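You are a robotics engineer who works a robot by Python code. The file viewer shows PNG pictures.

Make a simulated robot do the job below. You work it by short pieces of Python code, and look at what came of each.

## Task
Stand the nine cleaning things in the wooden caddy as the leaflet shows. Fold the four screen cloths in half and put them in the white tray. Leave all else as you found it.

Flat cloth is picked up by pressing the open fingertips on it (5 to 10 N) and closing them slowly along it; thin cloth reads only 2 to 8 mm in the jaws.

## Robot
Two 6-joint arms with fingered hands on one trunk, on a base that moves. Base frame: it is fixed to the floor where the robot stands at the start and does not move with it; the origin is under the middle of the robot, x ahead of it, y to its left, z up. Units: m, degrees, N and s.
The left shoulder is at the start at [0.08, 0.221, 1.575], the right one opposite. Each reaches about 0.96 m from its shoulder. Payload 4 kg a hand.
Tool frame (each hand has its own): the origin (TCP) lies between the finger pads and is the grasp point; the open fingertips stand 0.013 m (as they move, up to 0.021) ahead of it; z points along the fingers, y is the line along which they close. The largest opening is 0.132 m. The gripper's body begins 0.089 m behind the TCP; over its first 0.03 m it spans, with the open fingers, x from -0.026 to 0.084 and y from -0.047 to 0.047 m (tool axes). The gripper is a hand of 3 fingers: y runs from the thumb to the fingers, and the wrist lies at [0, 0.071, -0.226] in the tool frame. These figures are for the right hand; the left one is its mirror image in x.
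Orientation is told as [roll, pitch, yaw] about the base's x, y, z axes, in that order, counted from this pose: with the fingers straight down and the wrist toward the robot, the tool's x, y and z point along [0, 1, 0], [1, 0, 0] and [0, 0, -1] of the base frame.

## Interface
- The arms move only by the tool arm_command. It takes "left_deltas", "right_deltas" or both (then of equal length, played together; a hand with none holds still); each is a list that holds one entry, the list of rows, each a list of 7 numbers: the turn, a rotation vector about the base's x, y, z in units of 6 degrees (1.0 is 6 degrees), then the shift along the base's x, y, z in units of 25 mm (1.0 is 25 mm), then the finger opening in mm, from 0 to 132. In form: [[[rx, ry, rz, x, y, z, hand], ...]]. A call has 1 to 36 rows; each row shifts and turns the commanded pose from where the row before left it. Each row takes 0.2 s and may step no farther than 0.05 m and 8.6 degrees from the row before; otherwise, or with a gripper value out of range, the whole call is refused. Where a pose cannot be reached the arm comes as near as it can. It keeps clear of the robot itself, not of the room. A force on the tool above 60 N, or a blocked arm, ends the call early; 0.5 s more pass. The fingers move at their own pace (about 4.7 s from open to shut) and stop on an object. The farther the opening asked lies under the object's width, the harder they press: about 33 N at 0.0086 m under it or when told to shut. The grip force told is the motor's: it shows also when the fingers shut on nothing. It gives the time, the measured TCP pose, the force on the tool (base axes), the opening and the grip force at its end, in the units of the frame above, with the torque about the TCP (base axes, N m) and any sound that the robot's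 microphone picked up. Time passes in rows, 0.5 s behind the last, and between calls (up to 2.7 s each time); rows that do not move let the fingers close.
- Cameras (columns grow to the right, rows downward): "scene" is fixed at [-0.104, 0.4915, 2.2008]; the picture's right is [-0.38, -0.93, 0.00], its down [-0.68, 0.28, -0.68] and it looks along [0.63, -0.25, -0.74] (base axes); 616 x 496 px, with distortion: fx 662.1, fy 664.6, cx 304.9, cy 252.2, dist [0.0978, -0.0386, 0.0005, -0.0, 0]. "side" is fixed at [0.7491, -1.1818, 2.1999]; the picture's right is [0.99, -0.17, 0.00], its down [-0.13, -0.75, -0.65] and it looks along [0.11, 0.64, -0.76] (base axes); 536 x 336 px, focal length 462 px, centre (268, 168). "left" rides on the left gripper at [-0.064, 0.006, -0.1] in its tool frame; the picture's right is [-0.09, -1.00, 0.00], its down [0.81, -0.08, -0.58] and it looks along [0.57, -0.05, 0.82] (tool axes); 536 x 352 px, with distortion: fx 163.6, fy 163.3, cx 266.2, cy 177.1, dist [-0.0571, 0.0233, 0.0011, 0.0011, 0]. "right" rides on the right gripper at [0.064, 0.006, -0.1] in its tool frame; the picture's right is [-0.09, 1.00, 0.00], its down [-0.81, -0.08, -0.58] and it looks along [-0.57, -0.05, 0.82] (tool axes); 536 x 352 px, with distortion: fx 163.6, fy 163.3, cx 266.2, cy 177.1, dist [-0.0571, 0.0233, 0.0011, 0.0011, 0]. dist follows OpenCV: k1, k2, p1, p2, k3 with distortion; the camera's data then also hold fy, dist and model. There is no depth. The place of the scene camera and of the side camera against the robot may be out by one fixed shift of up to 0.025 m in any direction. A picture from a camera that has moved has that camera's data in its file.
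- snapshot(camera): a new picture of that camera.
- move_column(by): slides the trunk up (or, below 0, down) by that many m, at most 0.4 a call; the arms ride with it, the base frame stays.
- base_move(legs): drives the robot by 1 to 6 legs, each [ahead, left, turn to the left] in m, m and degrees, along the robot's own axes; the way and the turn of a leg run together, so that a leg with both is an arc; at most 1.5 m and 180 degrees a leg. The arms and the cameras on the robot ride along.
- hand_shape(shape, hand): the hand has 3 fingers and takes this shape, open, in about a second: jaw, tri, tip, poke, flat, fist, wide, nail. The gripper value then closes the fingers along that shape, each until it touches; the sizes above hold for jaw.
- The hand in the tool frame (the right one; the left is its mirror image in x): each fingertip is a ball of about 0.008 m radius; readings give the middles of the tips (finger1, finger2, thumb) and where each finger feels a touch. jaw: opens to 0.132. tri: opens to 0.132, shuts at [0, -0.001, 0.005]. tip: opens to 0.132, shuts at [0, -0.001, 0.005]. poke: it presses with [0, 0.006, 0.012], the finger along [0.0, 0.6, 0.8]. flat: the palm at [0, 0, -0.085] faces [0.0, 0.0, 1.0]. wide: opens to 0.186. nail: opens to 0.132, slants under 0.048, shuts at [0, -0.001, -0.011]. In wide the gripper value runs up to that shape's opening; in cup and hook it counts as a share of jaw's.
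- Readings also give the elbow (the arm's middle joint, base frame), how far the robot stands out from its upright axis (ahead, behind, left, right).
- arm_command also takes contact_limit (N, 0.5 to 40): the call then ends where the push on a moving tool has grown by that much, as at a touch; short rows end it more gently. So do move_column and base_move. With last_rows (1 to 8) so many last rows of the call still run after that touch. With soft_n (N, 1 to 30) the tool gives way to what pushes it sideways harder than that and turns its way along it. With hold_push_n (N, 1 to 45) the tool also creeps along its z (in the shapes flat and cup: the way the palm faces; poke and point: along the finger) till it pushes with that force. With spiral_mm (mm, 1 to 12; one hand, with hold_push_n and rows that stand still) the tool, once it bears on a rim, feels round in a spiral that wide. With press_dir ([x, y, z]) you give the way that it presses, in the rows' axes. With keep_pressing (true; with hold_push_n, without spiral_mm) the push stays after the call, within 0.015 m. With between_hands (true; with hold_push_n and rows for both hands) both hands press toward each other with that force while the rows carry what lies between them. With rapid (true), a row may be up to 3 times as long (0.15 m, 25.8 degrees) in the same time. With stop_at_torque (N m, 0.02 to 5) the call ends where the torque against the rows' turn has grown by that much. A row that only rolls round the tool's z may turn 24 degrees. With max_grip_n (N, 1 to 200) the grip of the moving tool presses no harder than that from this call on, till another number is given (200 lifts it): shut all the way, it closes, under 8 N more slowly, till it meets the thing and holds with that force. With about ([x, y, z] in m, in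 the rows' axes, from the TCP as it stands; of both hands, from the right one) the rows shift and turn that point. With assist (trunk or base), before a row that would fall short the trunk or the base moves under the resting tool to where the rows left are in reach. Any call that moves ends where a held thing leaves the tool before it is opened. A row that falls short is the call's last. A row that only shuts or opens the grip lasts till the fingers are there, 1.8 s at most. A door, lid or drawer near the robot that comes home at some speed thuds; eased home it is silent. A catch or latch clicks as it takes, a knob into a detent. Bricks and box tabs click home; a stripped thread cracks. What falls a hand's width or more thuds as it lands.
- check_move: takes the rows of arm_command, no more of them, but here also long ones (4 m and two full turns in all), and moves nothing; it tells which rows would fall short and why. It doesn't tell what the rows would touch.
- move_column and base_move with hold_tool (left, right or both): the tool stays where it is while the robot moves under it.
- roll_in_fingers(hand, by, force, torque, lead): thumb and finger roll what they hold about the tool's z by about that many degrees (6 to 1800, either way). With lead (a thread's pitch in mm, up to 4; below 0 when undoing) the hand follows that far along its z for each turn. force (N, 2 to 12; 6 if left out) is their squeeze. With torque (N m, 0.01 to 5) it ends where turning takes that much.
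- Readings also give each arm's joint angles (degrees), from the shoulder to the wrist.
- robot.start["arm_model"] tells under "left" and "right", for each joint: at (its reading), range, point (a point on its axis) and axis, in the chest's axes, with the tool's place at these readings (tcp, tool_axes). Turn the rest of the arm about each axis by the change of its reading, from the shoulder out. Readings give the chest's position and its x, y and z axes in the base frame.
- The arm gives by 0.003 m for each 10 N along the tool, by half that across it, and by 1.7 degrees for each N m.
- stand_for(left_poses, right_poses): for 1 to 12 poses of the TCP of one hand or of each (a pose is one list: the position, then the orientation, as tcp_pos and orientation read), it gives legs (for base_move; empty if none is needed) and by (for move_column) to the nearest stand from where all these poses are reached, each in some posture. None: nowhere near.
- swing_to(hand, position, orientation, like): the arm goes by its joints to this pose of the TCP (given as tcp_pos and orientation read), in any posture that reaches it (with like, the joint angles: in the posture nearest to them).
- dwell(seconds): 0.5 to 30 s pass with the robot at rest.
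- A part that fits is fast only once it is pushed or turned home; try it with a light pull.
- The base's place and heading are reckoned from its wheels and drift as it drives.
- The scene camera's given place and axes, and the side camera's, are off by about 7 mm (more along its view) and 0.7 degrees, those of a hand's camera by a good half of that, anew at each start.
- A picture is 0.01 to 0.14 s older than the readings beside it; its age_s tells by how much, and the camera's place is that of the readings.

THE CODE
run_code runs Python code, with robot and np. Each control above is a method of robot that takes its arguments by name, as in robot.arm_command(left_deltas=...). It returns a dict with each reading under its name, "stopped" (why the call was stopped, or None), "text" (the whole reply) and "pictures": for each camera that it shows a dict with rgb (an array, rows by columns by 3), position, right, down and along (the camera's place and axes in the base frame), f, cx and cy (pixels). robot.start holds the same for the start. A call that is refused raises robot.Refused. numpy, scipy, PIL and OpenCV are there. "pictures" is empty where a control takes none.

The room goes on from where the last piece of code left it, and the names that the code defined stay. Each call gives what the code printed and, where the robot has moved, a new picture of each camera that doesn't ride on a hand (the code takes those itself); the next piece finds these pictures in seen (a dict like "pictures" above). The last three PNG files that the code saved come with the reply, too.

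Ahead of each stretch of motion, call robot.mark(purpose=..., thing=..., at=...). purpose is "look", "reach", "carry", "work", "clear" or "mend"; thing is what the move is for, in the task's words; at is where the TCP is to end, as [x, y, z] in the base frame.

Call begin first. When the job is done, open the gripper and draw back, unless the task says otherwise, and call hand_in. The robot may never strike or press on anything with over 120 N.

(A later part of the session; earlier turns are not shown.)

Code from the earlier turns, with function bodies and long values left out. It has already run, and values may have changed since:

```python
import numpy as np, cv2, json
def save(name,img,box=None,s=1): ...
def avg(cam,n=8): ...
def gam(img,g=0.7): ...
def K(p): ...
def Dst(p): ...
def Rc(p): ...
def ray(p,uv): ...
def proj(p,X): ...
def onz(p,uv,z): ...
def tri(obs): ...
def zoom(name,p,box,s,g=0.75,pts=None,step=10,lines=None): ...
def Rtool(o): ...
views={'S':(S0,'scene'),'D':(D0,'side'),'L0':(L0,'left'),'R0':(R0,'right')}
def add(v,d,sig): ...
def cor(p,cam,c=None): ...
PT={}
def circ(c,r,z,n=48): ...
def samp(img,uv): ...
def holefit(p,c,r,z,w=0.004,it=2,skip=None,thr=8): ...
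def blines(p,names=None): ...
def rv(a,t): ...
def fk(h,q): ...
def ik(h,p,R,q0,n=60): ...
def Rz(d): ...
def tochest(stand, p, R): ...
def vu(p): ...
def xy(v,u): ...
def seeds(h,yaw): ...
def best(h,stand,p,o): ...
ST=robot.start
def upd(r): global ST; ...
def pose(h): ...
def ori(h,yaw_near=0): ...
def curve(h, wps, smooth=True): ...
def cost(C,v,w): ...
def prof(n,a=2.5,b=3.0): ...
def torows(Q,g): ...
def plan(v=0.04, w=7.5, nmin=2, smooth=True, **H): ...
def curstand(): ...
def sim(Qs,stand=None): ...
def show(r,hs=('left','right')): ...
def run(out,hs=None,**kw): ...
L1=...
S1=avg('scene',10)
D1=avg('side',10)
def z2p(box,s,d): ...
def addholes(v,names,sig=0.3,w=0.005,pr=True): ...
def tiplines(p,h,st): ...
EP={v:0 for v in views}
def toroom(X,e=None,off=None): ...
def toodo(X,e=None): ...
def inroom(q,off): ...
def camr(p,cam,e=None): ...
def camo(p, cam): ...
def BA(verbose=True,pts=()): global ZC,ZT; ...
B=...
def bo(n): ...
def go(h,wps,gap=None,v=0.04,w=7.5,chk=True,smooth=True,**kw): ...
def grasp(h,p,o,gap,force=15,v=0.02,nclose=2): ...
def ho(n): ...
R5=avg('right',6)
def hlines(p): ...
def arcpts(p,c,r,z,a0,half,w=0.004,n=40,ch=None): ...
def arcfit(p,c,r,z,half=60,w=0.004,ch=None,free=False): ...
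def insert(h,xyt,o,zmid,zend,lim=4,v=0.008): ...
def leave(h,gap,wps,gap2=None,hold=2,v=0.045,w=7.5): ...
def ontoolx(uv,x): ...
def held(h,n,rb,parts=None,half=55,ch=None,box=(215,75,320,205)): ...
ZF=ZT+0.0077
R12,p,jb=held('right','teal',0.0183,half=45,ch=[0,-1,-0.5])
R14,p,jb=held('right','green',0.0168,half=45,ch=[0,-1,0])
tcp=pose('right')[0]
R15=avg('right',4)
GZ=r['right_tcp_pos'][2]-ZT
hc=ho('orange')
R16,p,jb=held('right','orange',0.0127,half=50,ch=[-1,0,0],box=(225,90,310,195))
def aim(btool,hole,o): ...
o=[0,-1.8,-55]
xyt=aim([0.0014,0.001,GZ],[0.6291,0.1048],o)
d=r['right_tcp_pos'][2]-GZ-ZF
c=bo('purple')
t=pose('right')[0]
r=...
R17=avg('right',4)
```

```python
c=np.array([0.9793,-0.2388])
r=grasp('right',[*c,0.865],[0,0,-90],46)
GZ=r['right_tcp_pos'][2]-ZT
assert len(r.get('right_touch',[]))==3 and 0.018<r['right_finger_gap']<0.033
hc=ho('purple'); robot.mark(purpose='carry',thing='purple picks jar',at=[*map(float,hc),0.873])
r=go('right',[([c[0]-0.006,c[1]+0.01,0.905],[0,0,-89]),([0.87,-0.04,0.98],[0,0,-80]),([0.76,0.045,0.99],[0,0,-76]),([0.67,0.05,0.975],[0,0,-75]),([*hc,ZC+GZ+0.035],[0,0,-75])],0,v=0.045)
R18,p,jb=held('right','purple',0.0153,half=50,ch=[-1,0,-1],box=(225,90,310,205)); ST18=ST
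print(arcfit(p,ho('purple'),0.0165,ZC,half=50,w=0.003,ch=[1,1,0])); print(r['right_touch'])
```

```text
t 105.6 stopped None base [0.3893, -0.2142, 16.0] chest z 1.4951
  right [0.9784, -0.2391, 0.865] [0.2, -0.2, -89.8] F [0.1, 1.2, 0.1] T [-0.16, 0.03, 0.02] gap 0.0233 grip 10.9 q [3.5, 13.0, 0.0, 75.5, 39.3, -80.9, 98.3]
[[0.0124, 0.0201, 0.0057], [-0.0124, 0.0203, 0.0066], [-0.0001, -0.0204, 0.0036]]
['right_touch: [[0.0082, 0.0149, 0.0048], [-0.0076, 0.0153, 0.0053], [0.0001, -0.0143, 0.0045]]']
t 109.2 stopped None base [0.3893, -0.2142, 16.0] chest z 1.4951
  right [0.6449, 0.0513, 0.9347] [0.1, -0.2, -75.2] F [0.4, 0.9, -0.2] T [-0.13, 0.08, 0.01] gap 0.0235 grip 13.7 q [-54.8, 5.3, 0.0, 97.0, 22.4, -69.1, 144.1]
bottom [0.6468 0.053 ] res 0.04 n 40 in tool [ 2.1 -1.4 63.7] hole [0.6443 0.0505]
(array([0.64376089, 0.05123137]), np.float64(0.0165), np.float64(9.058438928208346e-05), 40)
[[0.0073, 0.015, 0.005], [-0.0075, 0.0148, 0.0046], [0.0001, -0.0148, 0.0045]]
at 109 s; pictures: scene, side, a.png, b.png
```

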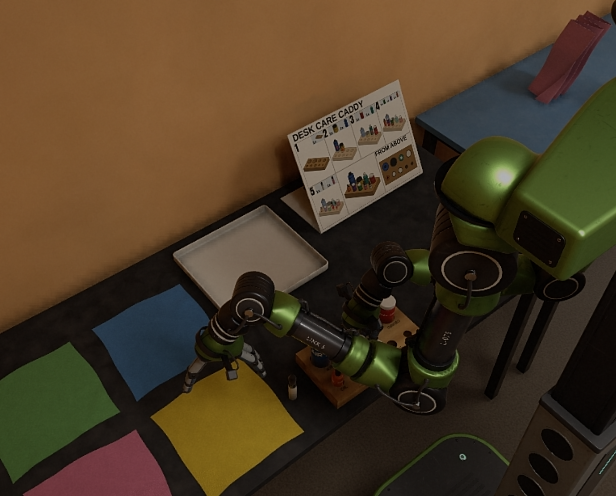

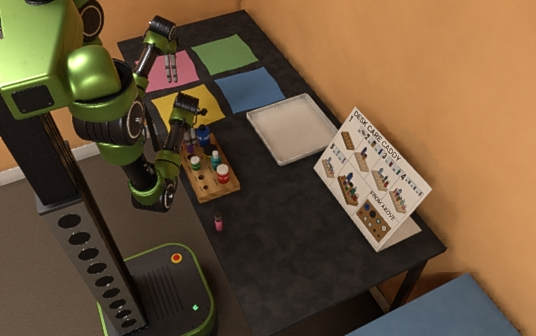

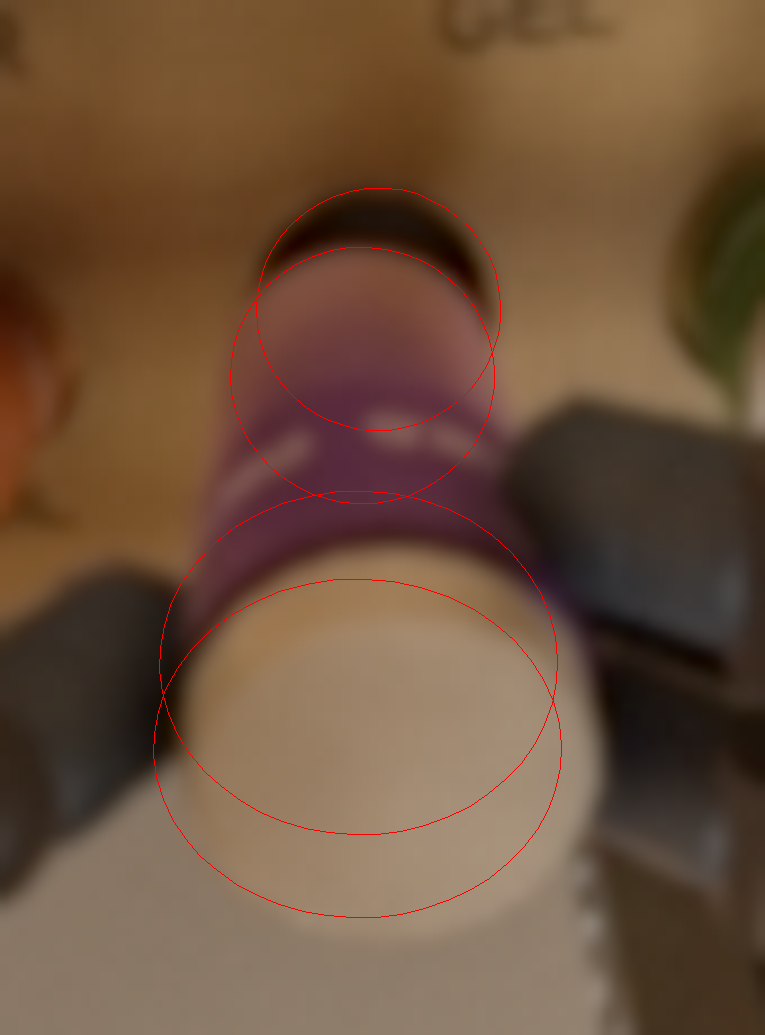

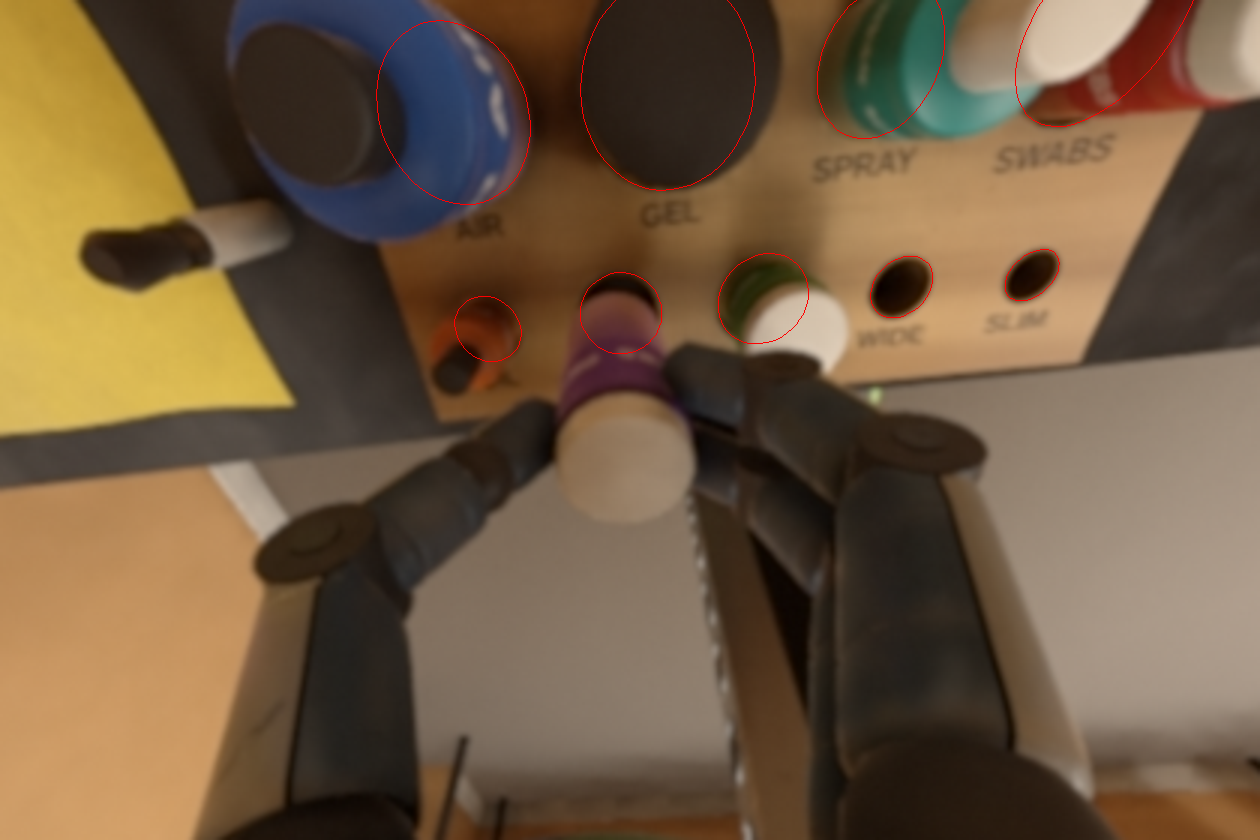

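```python
o=[0,-1.3,-75]; xyt=aim([0.0014,-0.0012,GZ],[0.6440,0.0508],o); print(xyt)
r=insert('right',xyt,o,ZC+GZ+0.014,ZF+GZ-0.004)
d=r['right_tcp_pos'][2]-GZ-ZF; print('above floor',d); assert abs(d)<0.003
B['pink'][0]=np.array([0.7210,-0.2736]); c=bo('pink'); t=pose('right')[0]
robot.mark(purpose='reach',thing='pink wide brush',at=[*map(float,c),0.848])
r=leave('right',36,[([t[0],t[1],0.92],[0,0,-75]),([0.665,-0.05,0.95],[0,0,-85]),([0.71,-0.22,0.935],[0,0,-104]),([*c,0.912],[0,0,-108])],44,v=0.04)
R19=avg('right',4); ST19=ST
zoom('a.png',R19,(170,60,370,240),6,step=10,g=.7,lines=blines(camr(R19,'right'),['pink']))
zoom('b.png',R12,(385,130,480,200),10,step=10,g=.6,lines=blines(camr(R12,'right'),['pink']))
zoom('c.png',R18,(75,70,170,130),10,step=10,g=.6,lines=blines(camr(R18,'right'),['white']))
```

```text
[0.64258407 0.05067513]
t 112.9 stopped stopped in row 11 (right hand): the force on the tool changed by as much as was asked; the commanded pose now lies on the row's line, as far along as the tool got base [0.3893, -0.2142, 16.0] chest z 1.4951
  right [0.6433, 0.051, 0.8721] [0.1, -1.0, -75.3] F [0.1, 0.3, -0.4] T [-0.05, 0.03, 0.0] gap 0.024 grip 15.2 q [-55.3, 5.4, 0.0, 86.6, 23.6, -60.1, 140.4]
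['right_touch: [[0.008, 0.0143, 0.0043], [-0.0087, 0.0152, 0.005], [0.0004, -0.0149, 0.0046]]']
above floor -0.0005082059287996321
t 117.1 stopped None base [0.3893, -0.2142, 16.0] chest z 1.4951
  right [0.7177, -0.2722, 0.9125] [-0.1, -0.2, -107.6] F [-0.3, 1.5, -0.5] T [-0.22, -0.06, -0.02] gap 0.0437 grip 0.1 q [-6.3, -30.6, 0.0, 124.5, 31.8, -69.1, 124.9]
at 117 s; pictures: scene, side, a.png, b.png, c.png
```

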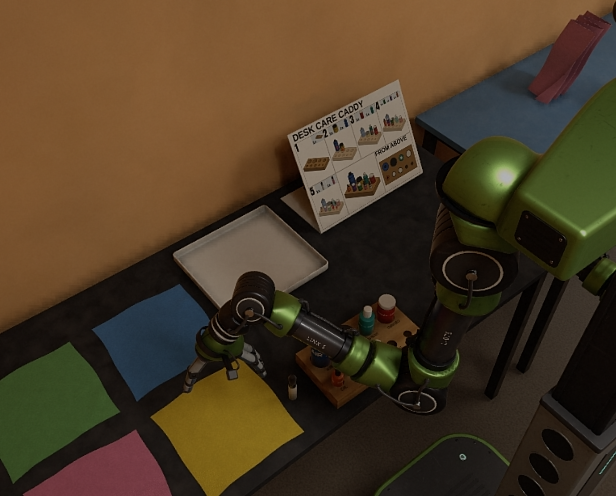

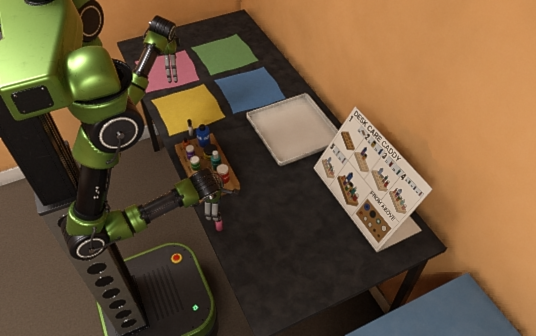

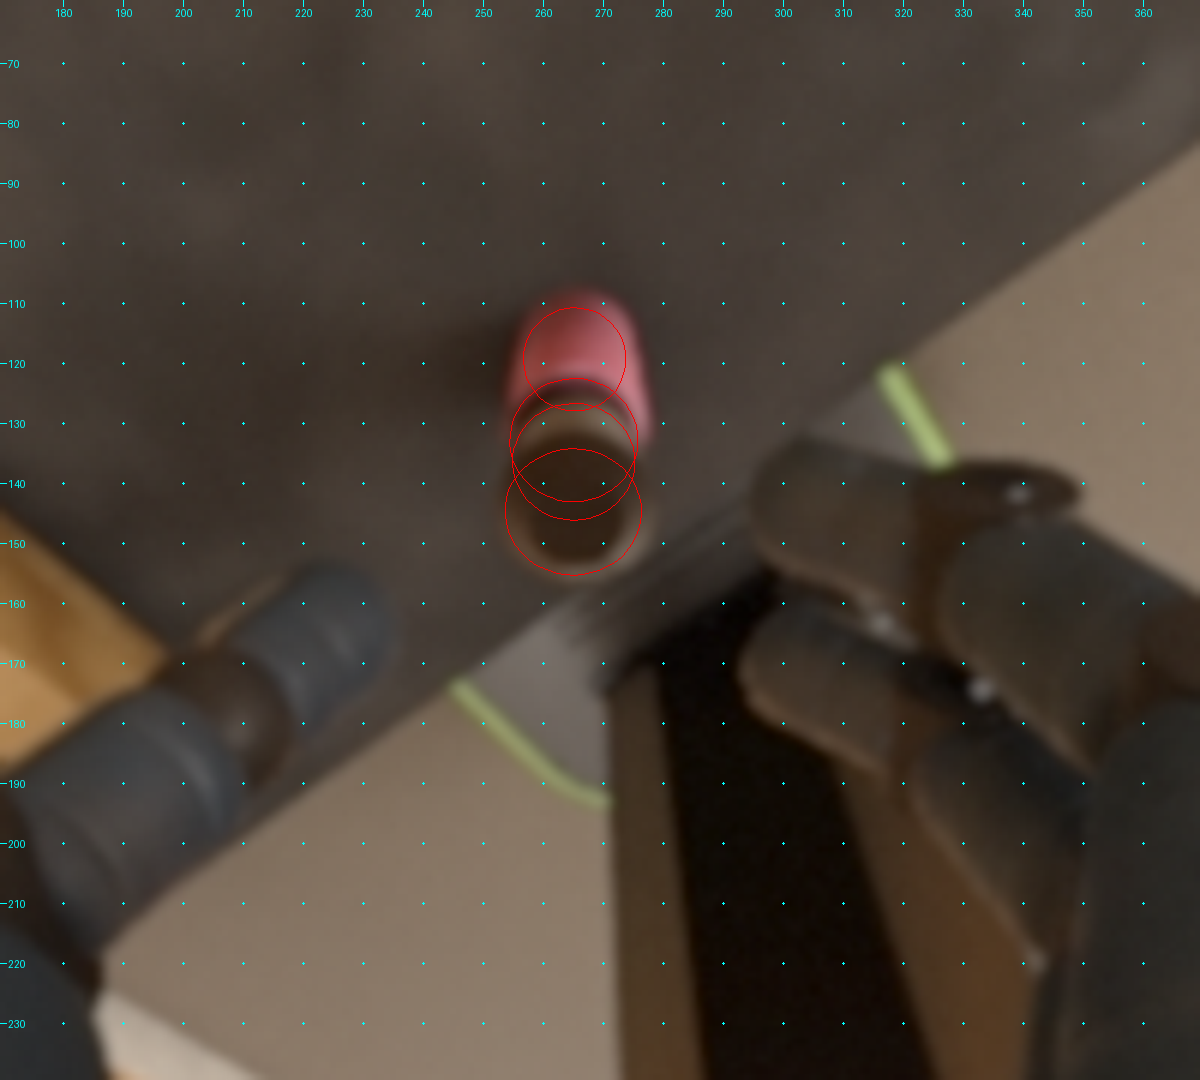

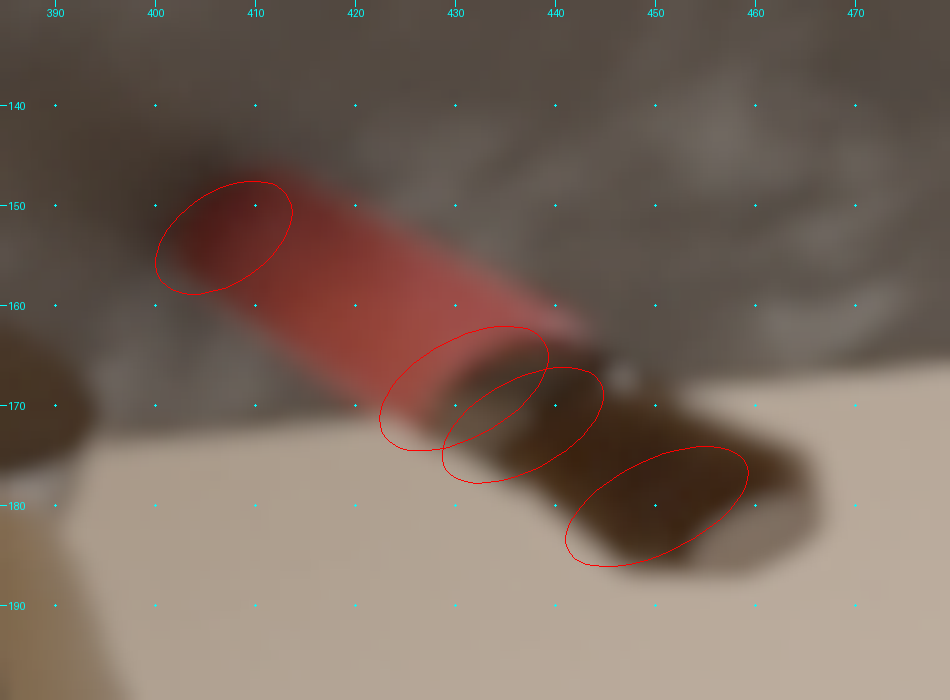

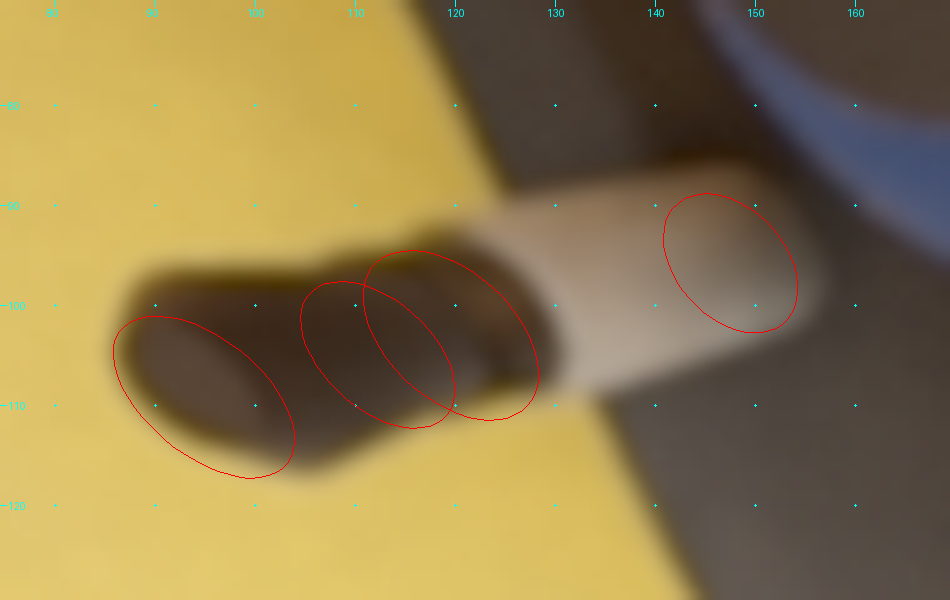

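```python
Rt=pose('right')[1]; c=bo('pink')+(Rt@np.array([0.002,0.0008,0]))[:2]; print(c)
B['pink'][1]=[(.011,0,.054),(.011,.06,.08)]
r=grasp('right',[*c,0.850],[0,0,-108],38,force=12,nclose=3)
GZ=r['right_tcp_pos'][2]-ZT
assert len(r.get('right_touch',[]))==3 and 0.008<r['right_finger_gap']<0.025
hc=ho('pink'); robot.mark(purpose='carry',thing='pink wide brush',at=[*map(float,hc),0.858])
r=go('right',[([c[0]-0.002,c[1]+0.008,0.89],[0,0,-108]),([0.69,-0.15,0.932],[0,0,-108]),([*hc,ZC+GZ+0.035],[0,0,-108])],0,v=0.035)
R20,p,jb=held('right','pink',0.0108,half=55,ch=[-1,0,-1],box=(225,90,310,195)); ST20=ST
print(arcfit(p,ho('pink'),0.012,ZC,half=60,w=0.003,ch=[1,1,0])); print(r['right_touch'])
```

```text
[ 0.7202028  -0.27280152]
t 120.6 stopped None base [0.3893, -0.2142, 16.0] chest z 1.4951
  right [0.7203, -0.2723, 0.8502] [0.0, 0.1, -108.1] F [-0.2, 1.1, -0.5] T [-0.14, -0.06, -0.01] gap 0.0134 grip 8.0 q [-5.8, -29.2, 0.0, 113.2, 34.6, -60.6, 118.7]
[[0.0119, 0.0171, 0.0057], [-0.0121, 0.0176, 0.0047], [-0.0001, -0.0129, 0.0042]]
['right_touch: [[0.0077, 0.0138, 0.006], [-0.0075, 0.013, 0.0052], [0.0003, -0.0072, 0.0053]]']
t 123.1 stopped None base [0.3893, -0.2142, 16.0] chest z 1.4951
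  right [0.6752, -0.0593, 0.9198] [0.0, 0.0, -108.1] F [0.5, -0.2, -0.4] T [0.05, 0.05, 0.0] gap 0.0125 grip 8.4 q [-49.7, -10.9, 0.0, 111.6, 4.5, -60.8, 173.0]
bottom [ 0.6755 -0.0605] res 0.09 n 40 in tool [ 0.7  1.1 48.9] hole [ 0.6747 -0.0588]
(array([ 0.67391107, -0.05828037]), np.float64(0.012), np.float64(4.300451083827286e-05), 40)
[[0.0086, 0.013, 0.0048], [-0.0071, 0.0131, 0.0045], [0.0, -0.0067, 0.0049]]
at 123 s; pictures: scene, side, a.png, b.png
```

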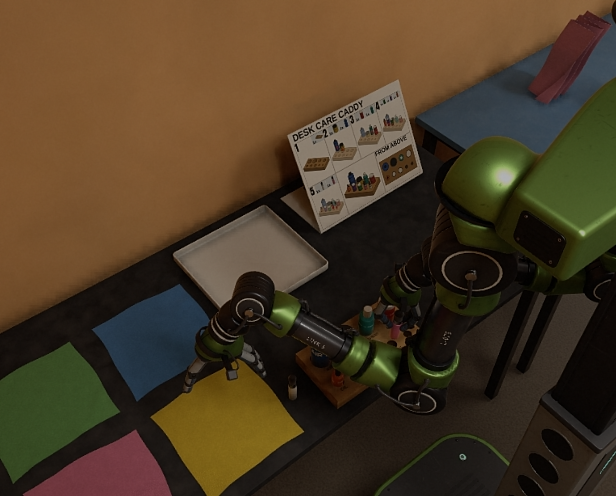

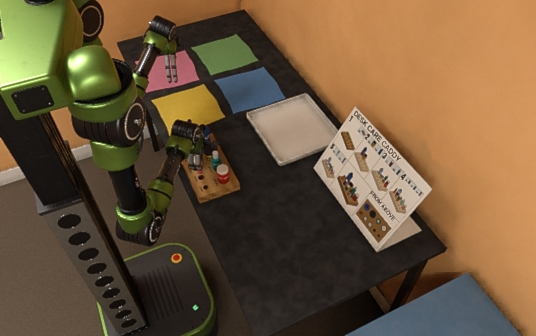

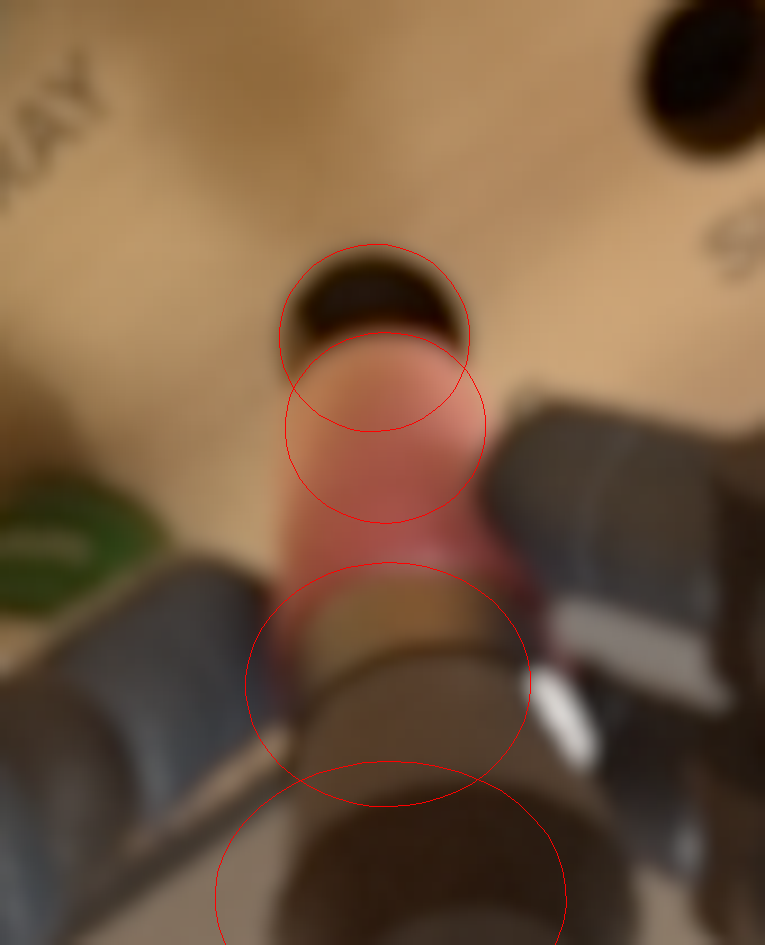

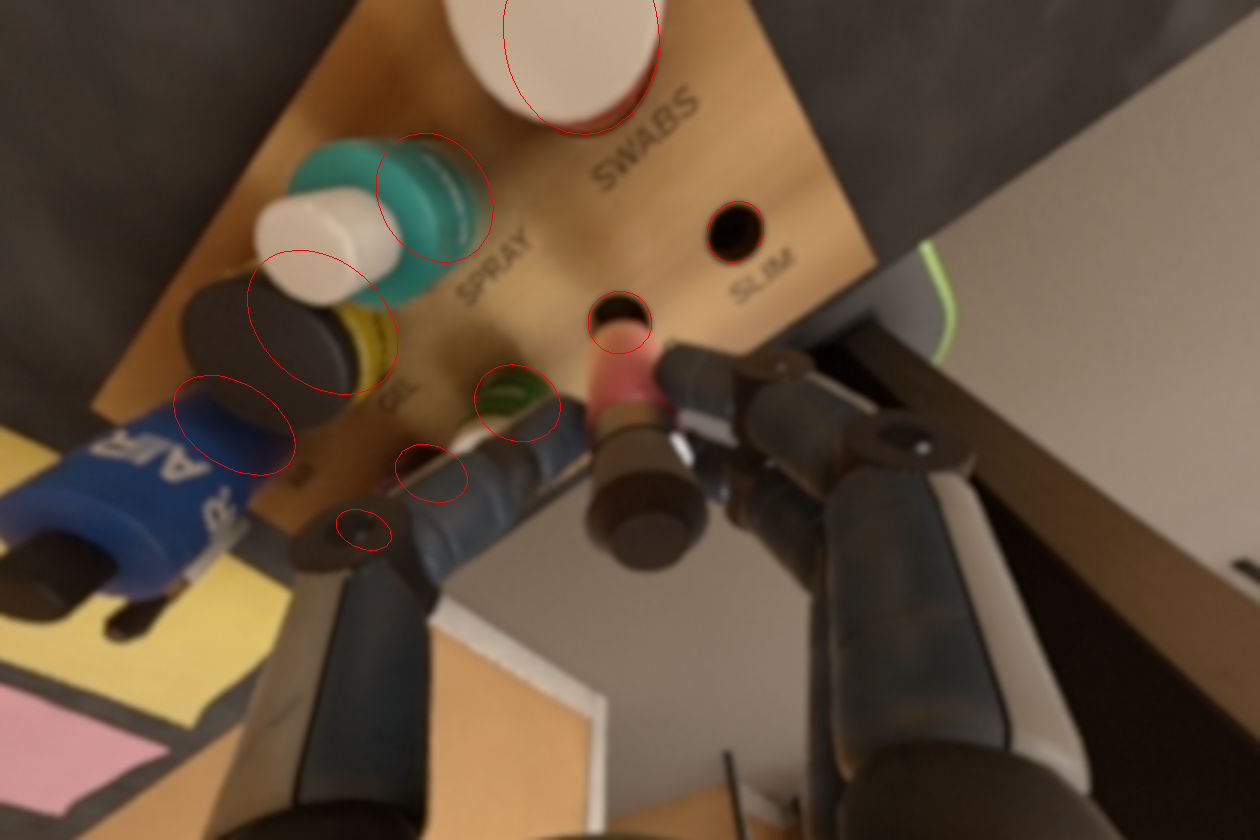

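```python
o=[0,-2.0,-106]; xyt=aim([0.0004,0.0013,GZ],[0.6743,-0.0585],o); print(xyt)
r=insert('right',xyt,o,ZC+GZ+0.014,ZF+GZ-0.004)
d=r['right_tcp_pos'][2]-GZ-ZF; print('above floor',d)
B['white']=[np.array([0.6545,0.2085]),[(.0085,0,.05),(.0085,.058,.075)]]
zoom('a.png',R16,(130,25,215,80),12,step=10,g=.6,lines=blines(camr(R16,'right'),['white']))
zoom('b.png',R18,(75,70,170,130),10,step=10,g=.6,lines=blines(camr(R18,'right'),['white']))
zoom('c.png',R5,(110,140,180,200),12,step=10,g=.6,lines=blines(camr(R5,'right'),['white']))
```

```text
[ 0.67474416 -0.05549986]
t 126.7 stopped stopped in row 11 (right hand): the force on the tool changed by as much as was asked; the commanded pose now lies on the row's line, as far along as the tool got base [0.3893, -0.2142, 16.0] chest z 1.495
  right [0.675, -0.0545, 0.8575] [-0.2, -2.1, -106.1] F [-0.7, 0.6, 0.1] T [-0.12, -0.09, -0.02] gap 0.013 grip 9.9 q [-49.8, -8.9, 0.0, 99.8, 6.4, -53.4, 169.7]
['right_touch: [[0.0081, 0.0124, 0.0054], [-0.0072, 0.0134, 0.0056], [-0.0001, -0.007, 0.0053]]']
above floor -0.0003082059287995431
at 127 s; pictures: scene, side, a.png, b.png, c.png
```

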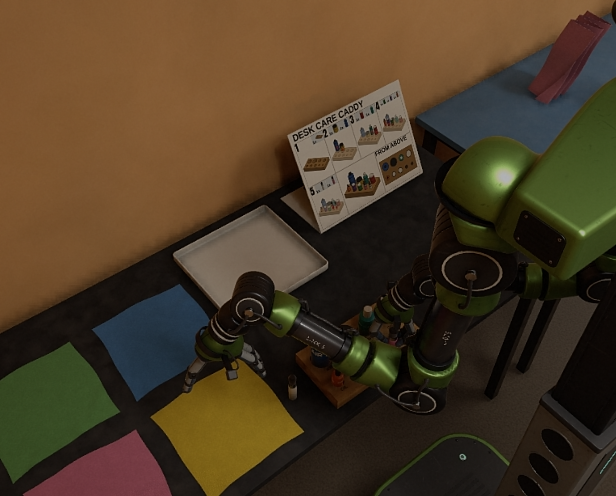

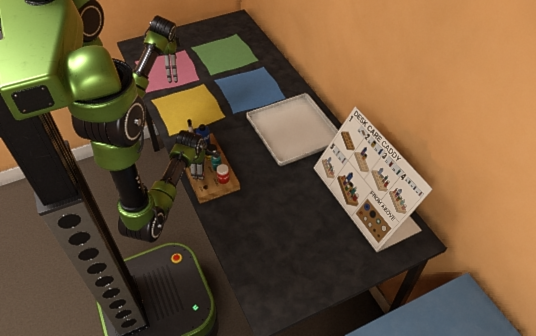

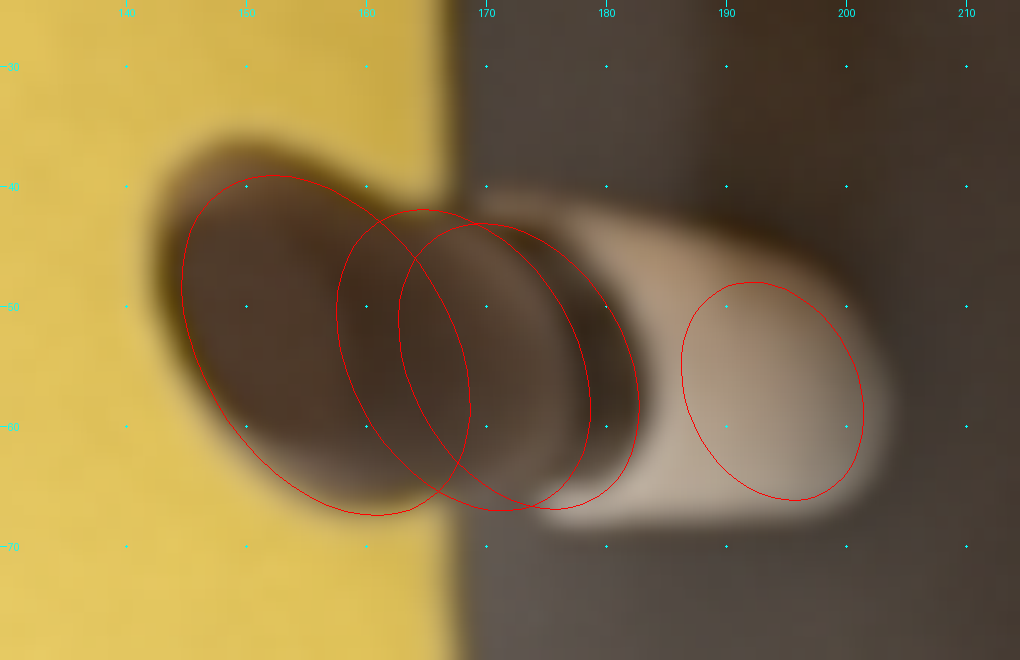

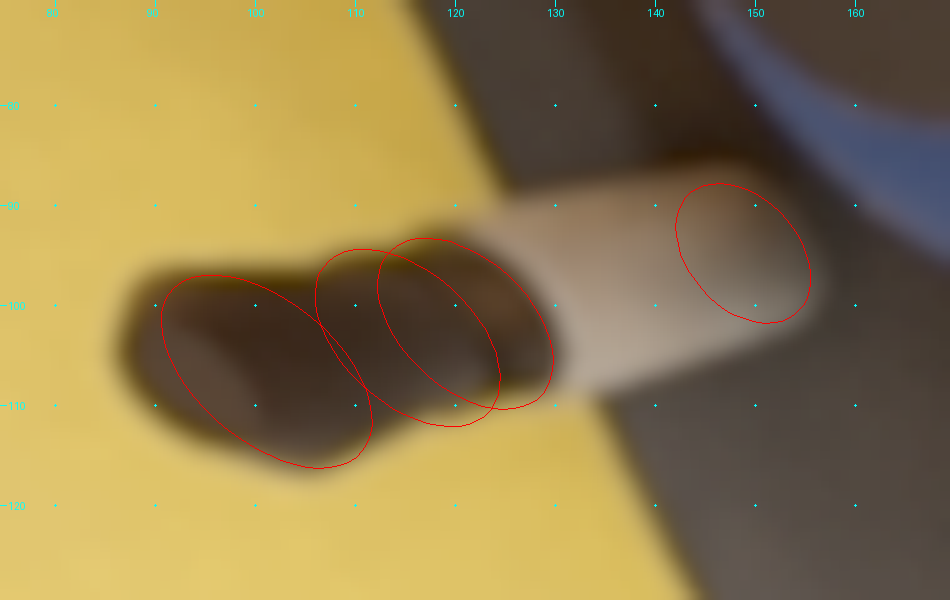

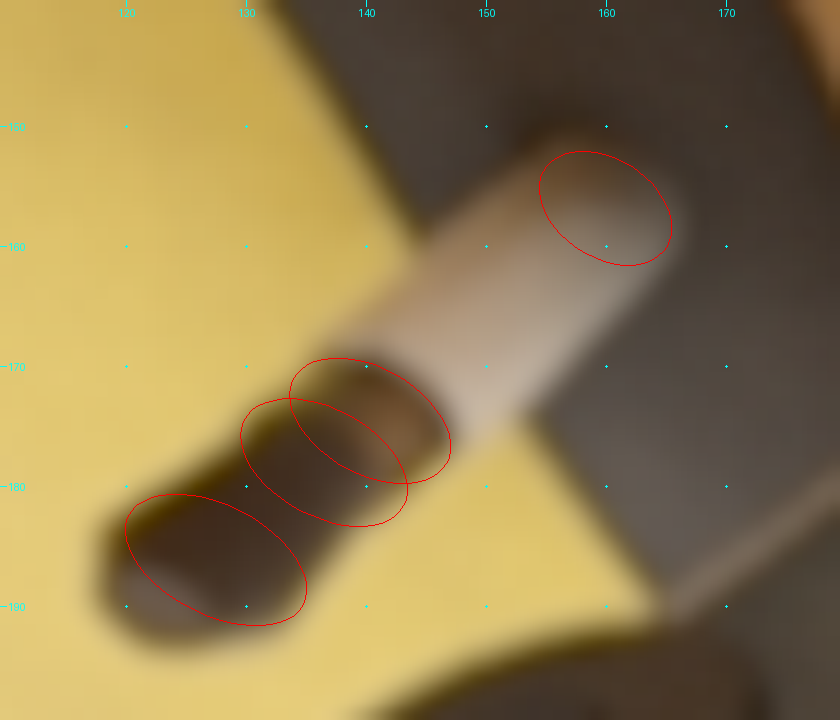

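```python
B['white']=[np.array([0.6548,0.2085]),[(.009,0,.05),(.009,.058,.075)]]
c=bo('white'); t=pose('right')[0]
out,Qs=plan(v=0.04,w=8,right=([([t[0],t[1],0.915],[0,-2,-105]),([0.72,-0.16,0.965],[0,-8,-85]),([0.82,-0.29,0.99],[0,-25,-35]),([0.90,-0.36,1.0],[0,-28,10])],30),left=([([0.645,0.24,0.97],[0,0,-98]),([*c,0.91],[0,0,-100])],38))
out['right_deltas'][0]=[[0,0,0,0,0,0,30]]*3+out['right_deltas'][0]
out['left_deltas'][0]=[[0,0,0,0,0,0,38]]*3+out['left_deltas'][0]
sim(Qs); ck=robot.check_move(**out)['text']; print(ck)
if 'fall short' not in ck:
    robot.mark(purpose='reach',thing='white slim brush',at=[*map(float,c),0.847])
    r=run(out)
    L21=avg('left',4); ST21=ST
    zoom('a.png',L21,(170,60,370,240),6,step=10,g=.7,lines=blines(camr(L21,'left'),['white']))
    zoom('b.png',L21,(0,0,536,352),2,step=0,g=.8,lines=hlines(camr(L21,'left')))
```

```text
right rows 20 min margin 0 at 11 max err 0.0917 elbow z 1.12 q end [  10.   -5.  121.   -1. -115.   -4.]
left rows 20 min margin 20 at 0 max err 0.0001 elbow z 1.12 q end [  11.  -19.  116.  -32.  -74. -125.]
right hand would fall short: row 15, 16, 17, 18, 19, 20, 21, 22 (row 15: joint 5 at its end (1 is at the shoulder); short by 0.019 m and 7.0 degrees; no clear posture reaches the last pose from here; it does with the base -0.212 m ahead and 0.212 to the left; it does with the tool turned by [3.0, -15.0, 0.0] degrees about the base axes; with assist the robot looks for a place from which the rows are in reach)
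left fingertips at the last pose, as now bent (base frame): [[0.624, 0.138, 0.906], [0.648, 0.134, 0.906], [0.662, 0.283, 0.907]]
right fingertips at the last pose, as now bent (base frame): [[0.914, -0.346, 1.003], [0.918, -0.37, 1.002], [0.89, -0.363, 0.99]]
at 127 s; pictures: scene, side
```

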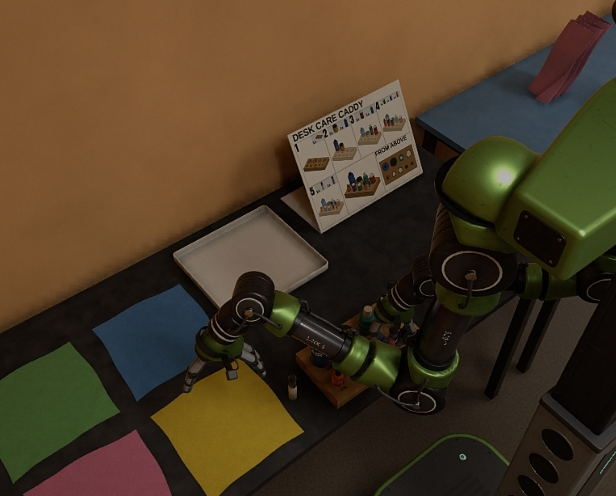

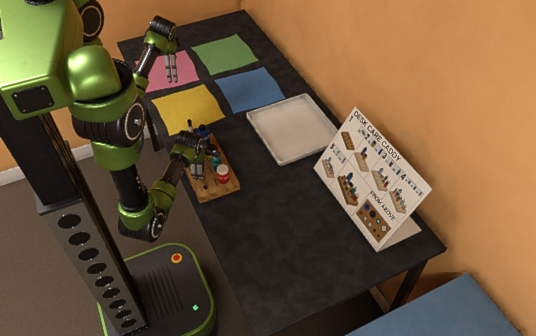

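```python
out,Qs=plan(v=0.04,w=8,right=([([t[0],t[1],0.915],[0,-2,-105]),([0.72,-0.16,0.965],[0,-12,-88]),([0.83,-0.28,0.99],[0,-42,-40]),([0.94,-0.35,1.0],[0,-52,5])],30),left=([([0.645,0.24,0.97],[0,0,-98]),([*c,0.91],[0,0,-100])],38))
out['right_deltas'][0]=[[0,0,0,0,0,0,30]]*3+out['right_deltas'][0]
out['left_deltas'][0]=[[0,0,0,0,0,0,38]]*3+out['left_deltas'][0]
sim(Qs); ck=robot.check_move(**out)['text']; print(ck)
if 'fall short' not in ck:
    robot.mark(purpose='reach',thing='white slim brush',at=[*map(float,c),0.847])
    r=run(out)
    L21=avg('left',4); ST21=ST
    zoom('a.png',L21,(170,60,370,240),6,step=10,g=.7,lines=blines(camr(L21,'left'),['white']))
    zoom('b.png',L21,(0,0,536,352),2,step=0,g=.8,lines=hlines(camr(L21,'left')))
```

```text
right rows 20 min margin 2 at 2 max err 0.0001 elbow z 1.12 q end [  8. -14. 122.  -1. -97.   3.]
left rows 20 min margin 20 at 0 max err 0.0001 elbow z 1.12 q end [  11.  -19.  116.  -32.  -74. -125.]
every row is in reach
left fingertips at the last pose, as now bent (base frame): [[0.624, 0.138, 0.906], [0.648, 0.134, 0.906], [0.662, 0.283, 0.907]]
right fingertips at the last pose, as now bent (base frame): [[0.952, -0.338, 1.01], [0.954, -0.362, 1.009], [0.934, -0.351, 0.987]]
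t 133.5 stopped None base [0.3893, -0.2142, 16.0] chest z 1.4951
  right [0.9391, -0.3515, 0.9995] [0.0, -51.8, 5.2] F [-1.6, -1.4, 0.4] T [0.17, -0.1, 0.15] gap 0.0314 grip 0.0 q [6.7, -13.7, 0.0, 122.3, -0.8, -96.8, 3.7]
  left [0.6486, 0.209, 0.9108] [-0.1, 0.0, -100.0] F [-1.9, 0.1, 2.4] T [-0.11, -0.38, -0.06] gap 0.0379 grip 0.1 q [12.2, -18.2, 0.0, 116.1, -31.9, -73.4, -125.5]
at 133 s; pictures: scene, side, a.png, b.png
```

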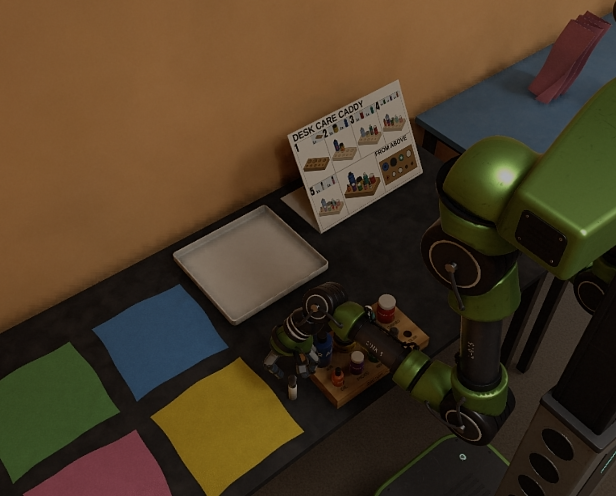

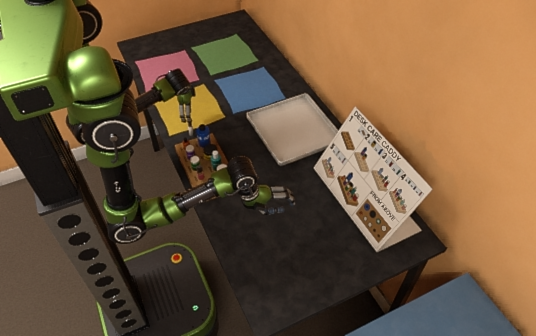

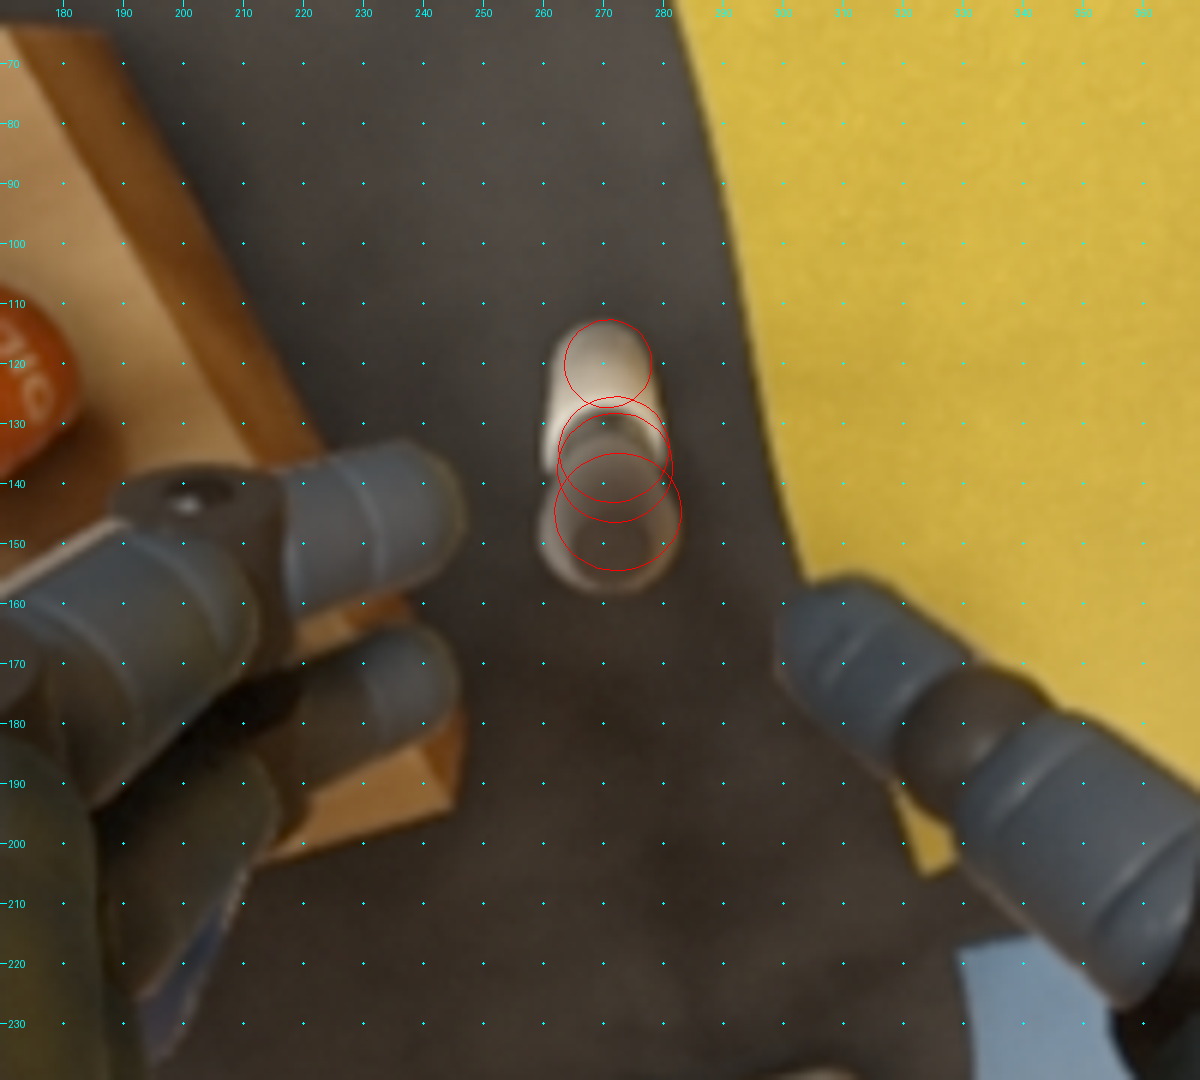

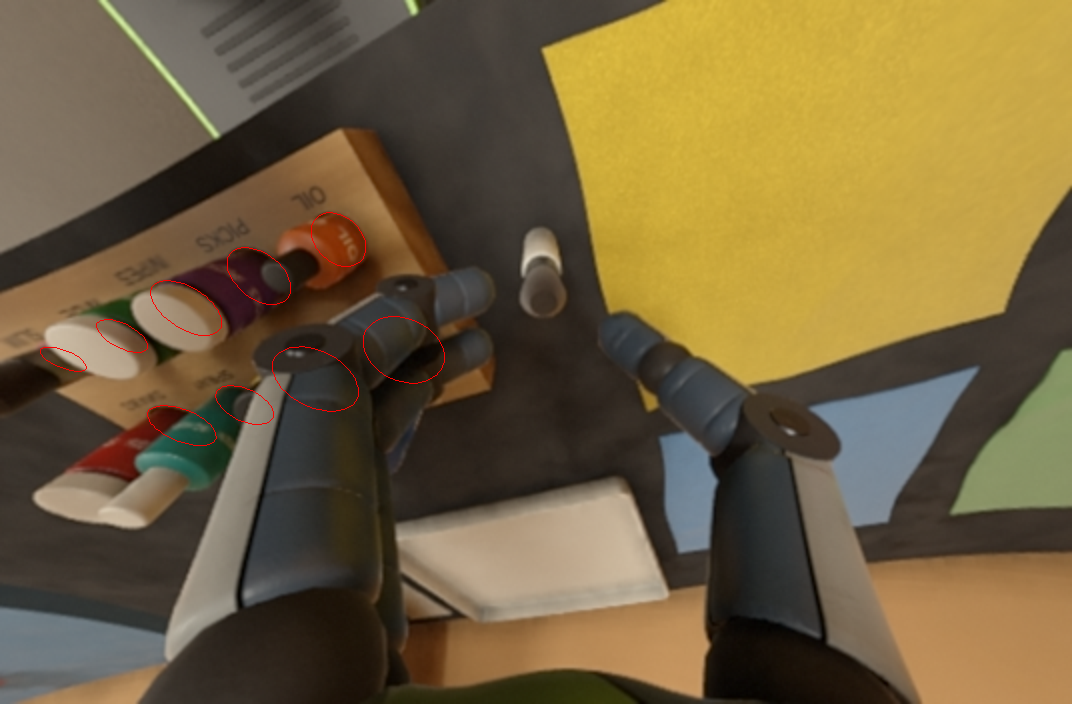

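```python
pL=camr(L1,'left',0); pD=camr(D1,'side'); pS=camr(S1,'scene')
print('leg',vu(onz(pL,(334,56),0)).round(3),vu(onz(pD,(157,150),0)).round(3))
print('wall',[vu(onz(pL,uv,0)).round(3) for uv in[(347,0),(359,68)]],[vu(onz(pD,uv,0)).round(3) for uv in[(10,179),(145,135)]])
for z in(0.25,0.3): print('base top',z,[onz(pD,uv,z).round(3) for uv in[(100,220),(119,240),(118,285),(100,307),(30,317),(12,298),(48,228)]])
print('base floor',[onz(pD,uv,0.03).round(3) for uv in[(131,262),(128,300),(105,325),(60,336)]])
print('column',[onz(pD,uv,0.3).round(3) for uv in[(58,243),(51,290),(21,295)]])
zoom('a.png',D1,(0,20,260,336),4,step=20,g=.7)
```

```text
leg [0.601 0.785] [0.6   0.778]
wall [array([0.403, 0.91 ]), array([0.738, 0.904])] [array([-0.279,  0.919]), array([0.565, 0.942])]
base top 0.25 [array([0.131, 0.234, 0.25 ]), array([0.229, 0.099, 0.25 ]), array([ 0.233, -0.141,  0.25 ]), array([ 0.16 , -0.233,  0.25 ]), array([-0.135, -0.229,  0.25 ]), array([-0.228, -0.125,  0.25 ]), array([-0.12 ,  0.229,  0.25 ])]
base top 0.3 [array([0.147, 0.197, 0.3  ]), array([0.242, 0.066, 0.3  ]), array([ 0.247, -0.168,  0.3  ]), array([ 0.175, -0.258,  0.3  ]), array([-0.112, -0.253,  0.3  ]), array([-0.203, -0.152,  0.3  ]), array([-0.098,  0.192,  0.3  ])]
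base floor [array([0.237, 0.099, 0.03 ]), array([ 0.227, -0.111,  0.03 ]), array([ 0.123, -0.22 ,  0.03 ]), array([-0.082, -0.239,  0.03 ])]
column [array([-0.04 ,  0.098,  0.3  ]), array([-0.041, -0.142,  0.3  ]), array([-0.167, -0.144,  0.3  ])]
at 133 s; pictures: a.png
```

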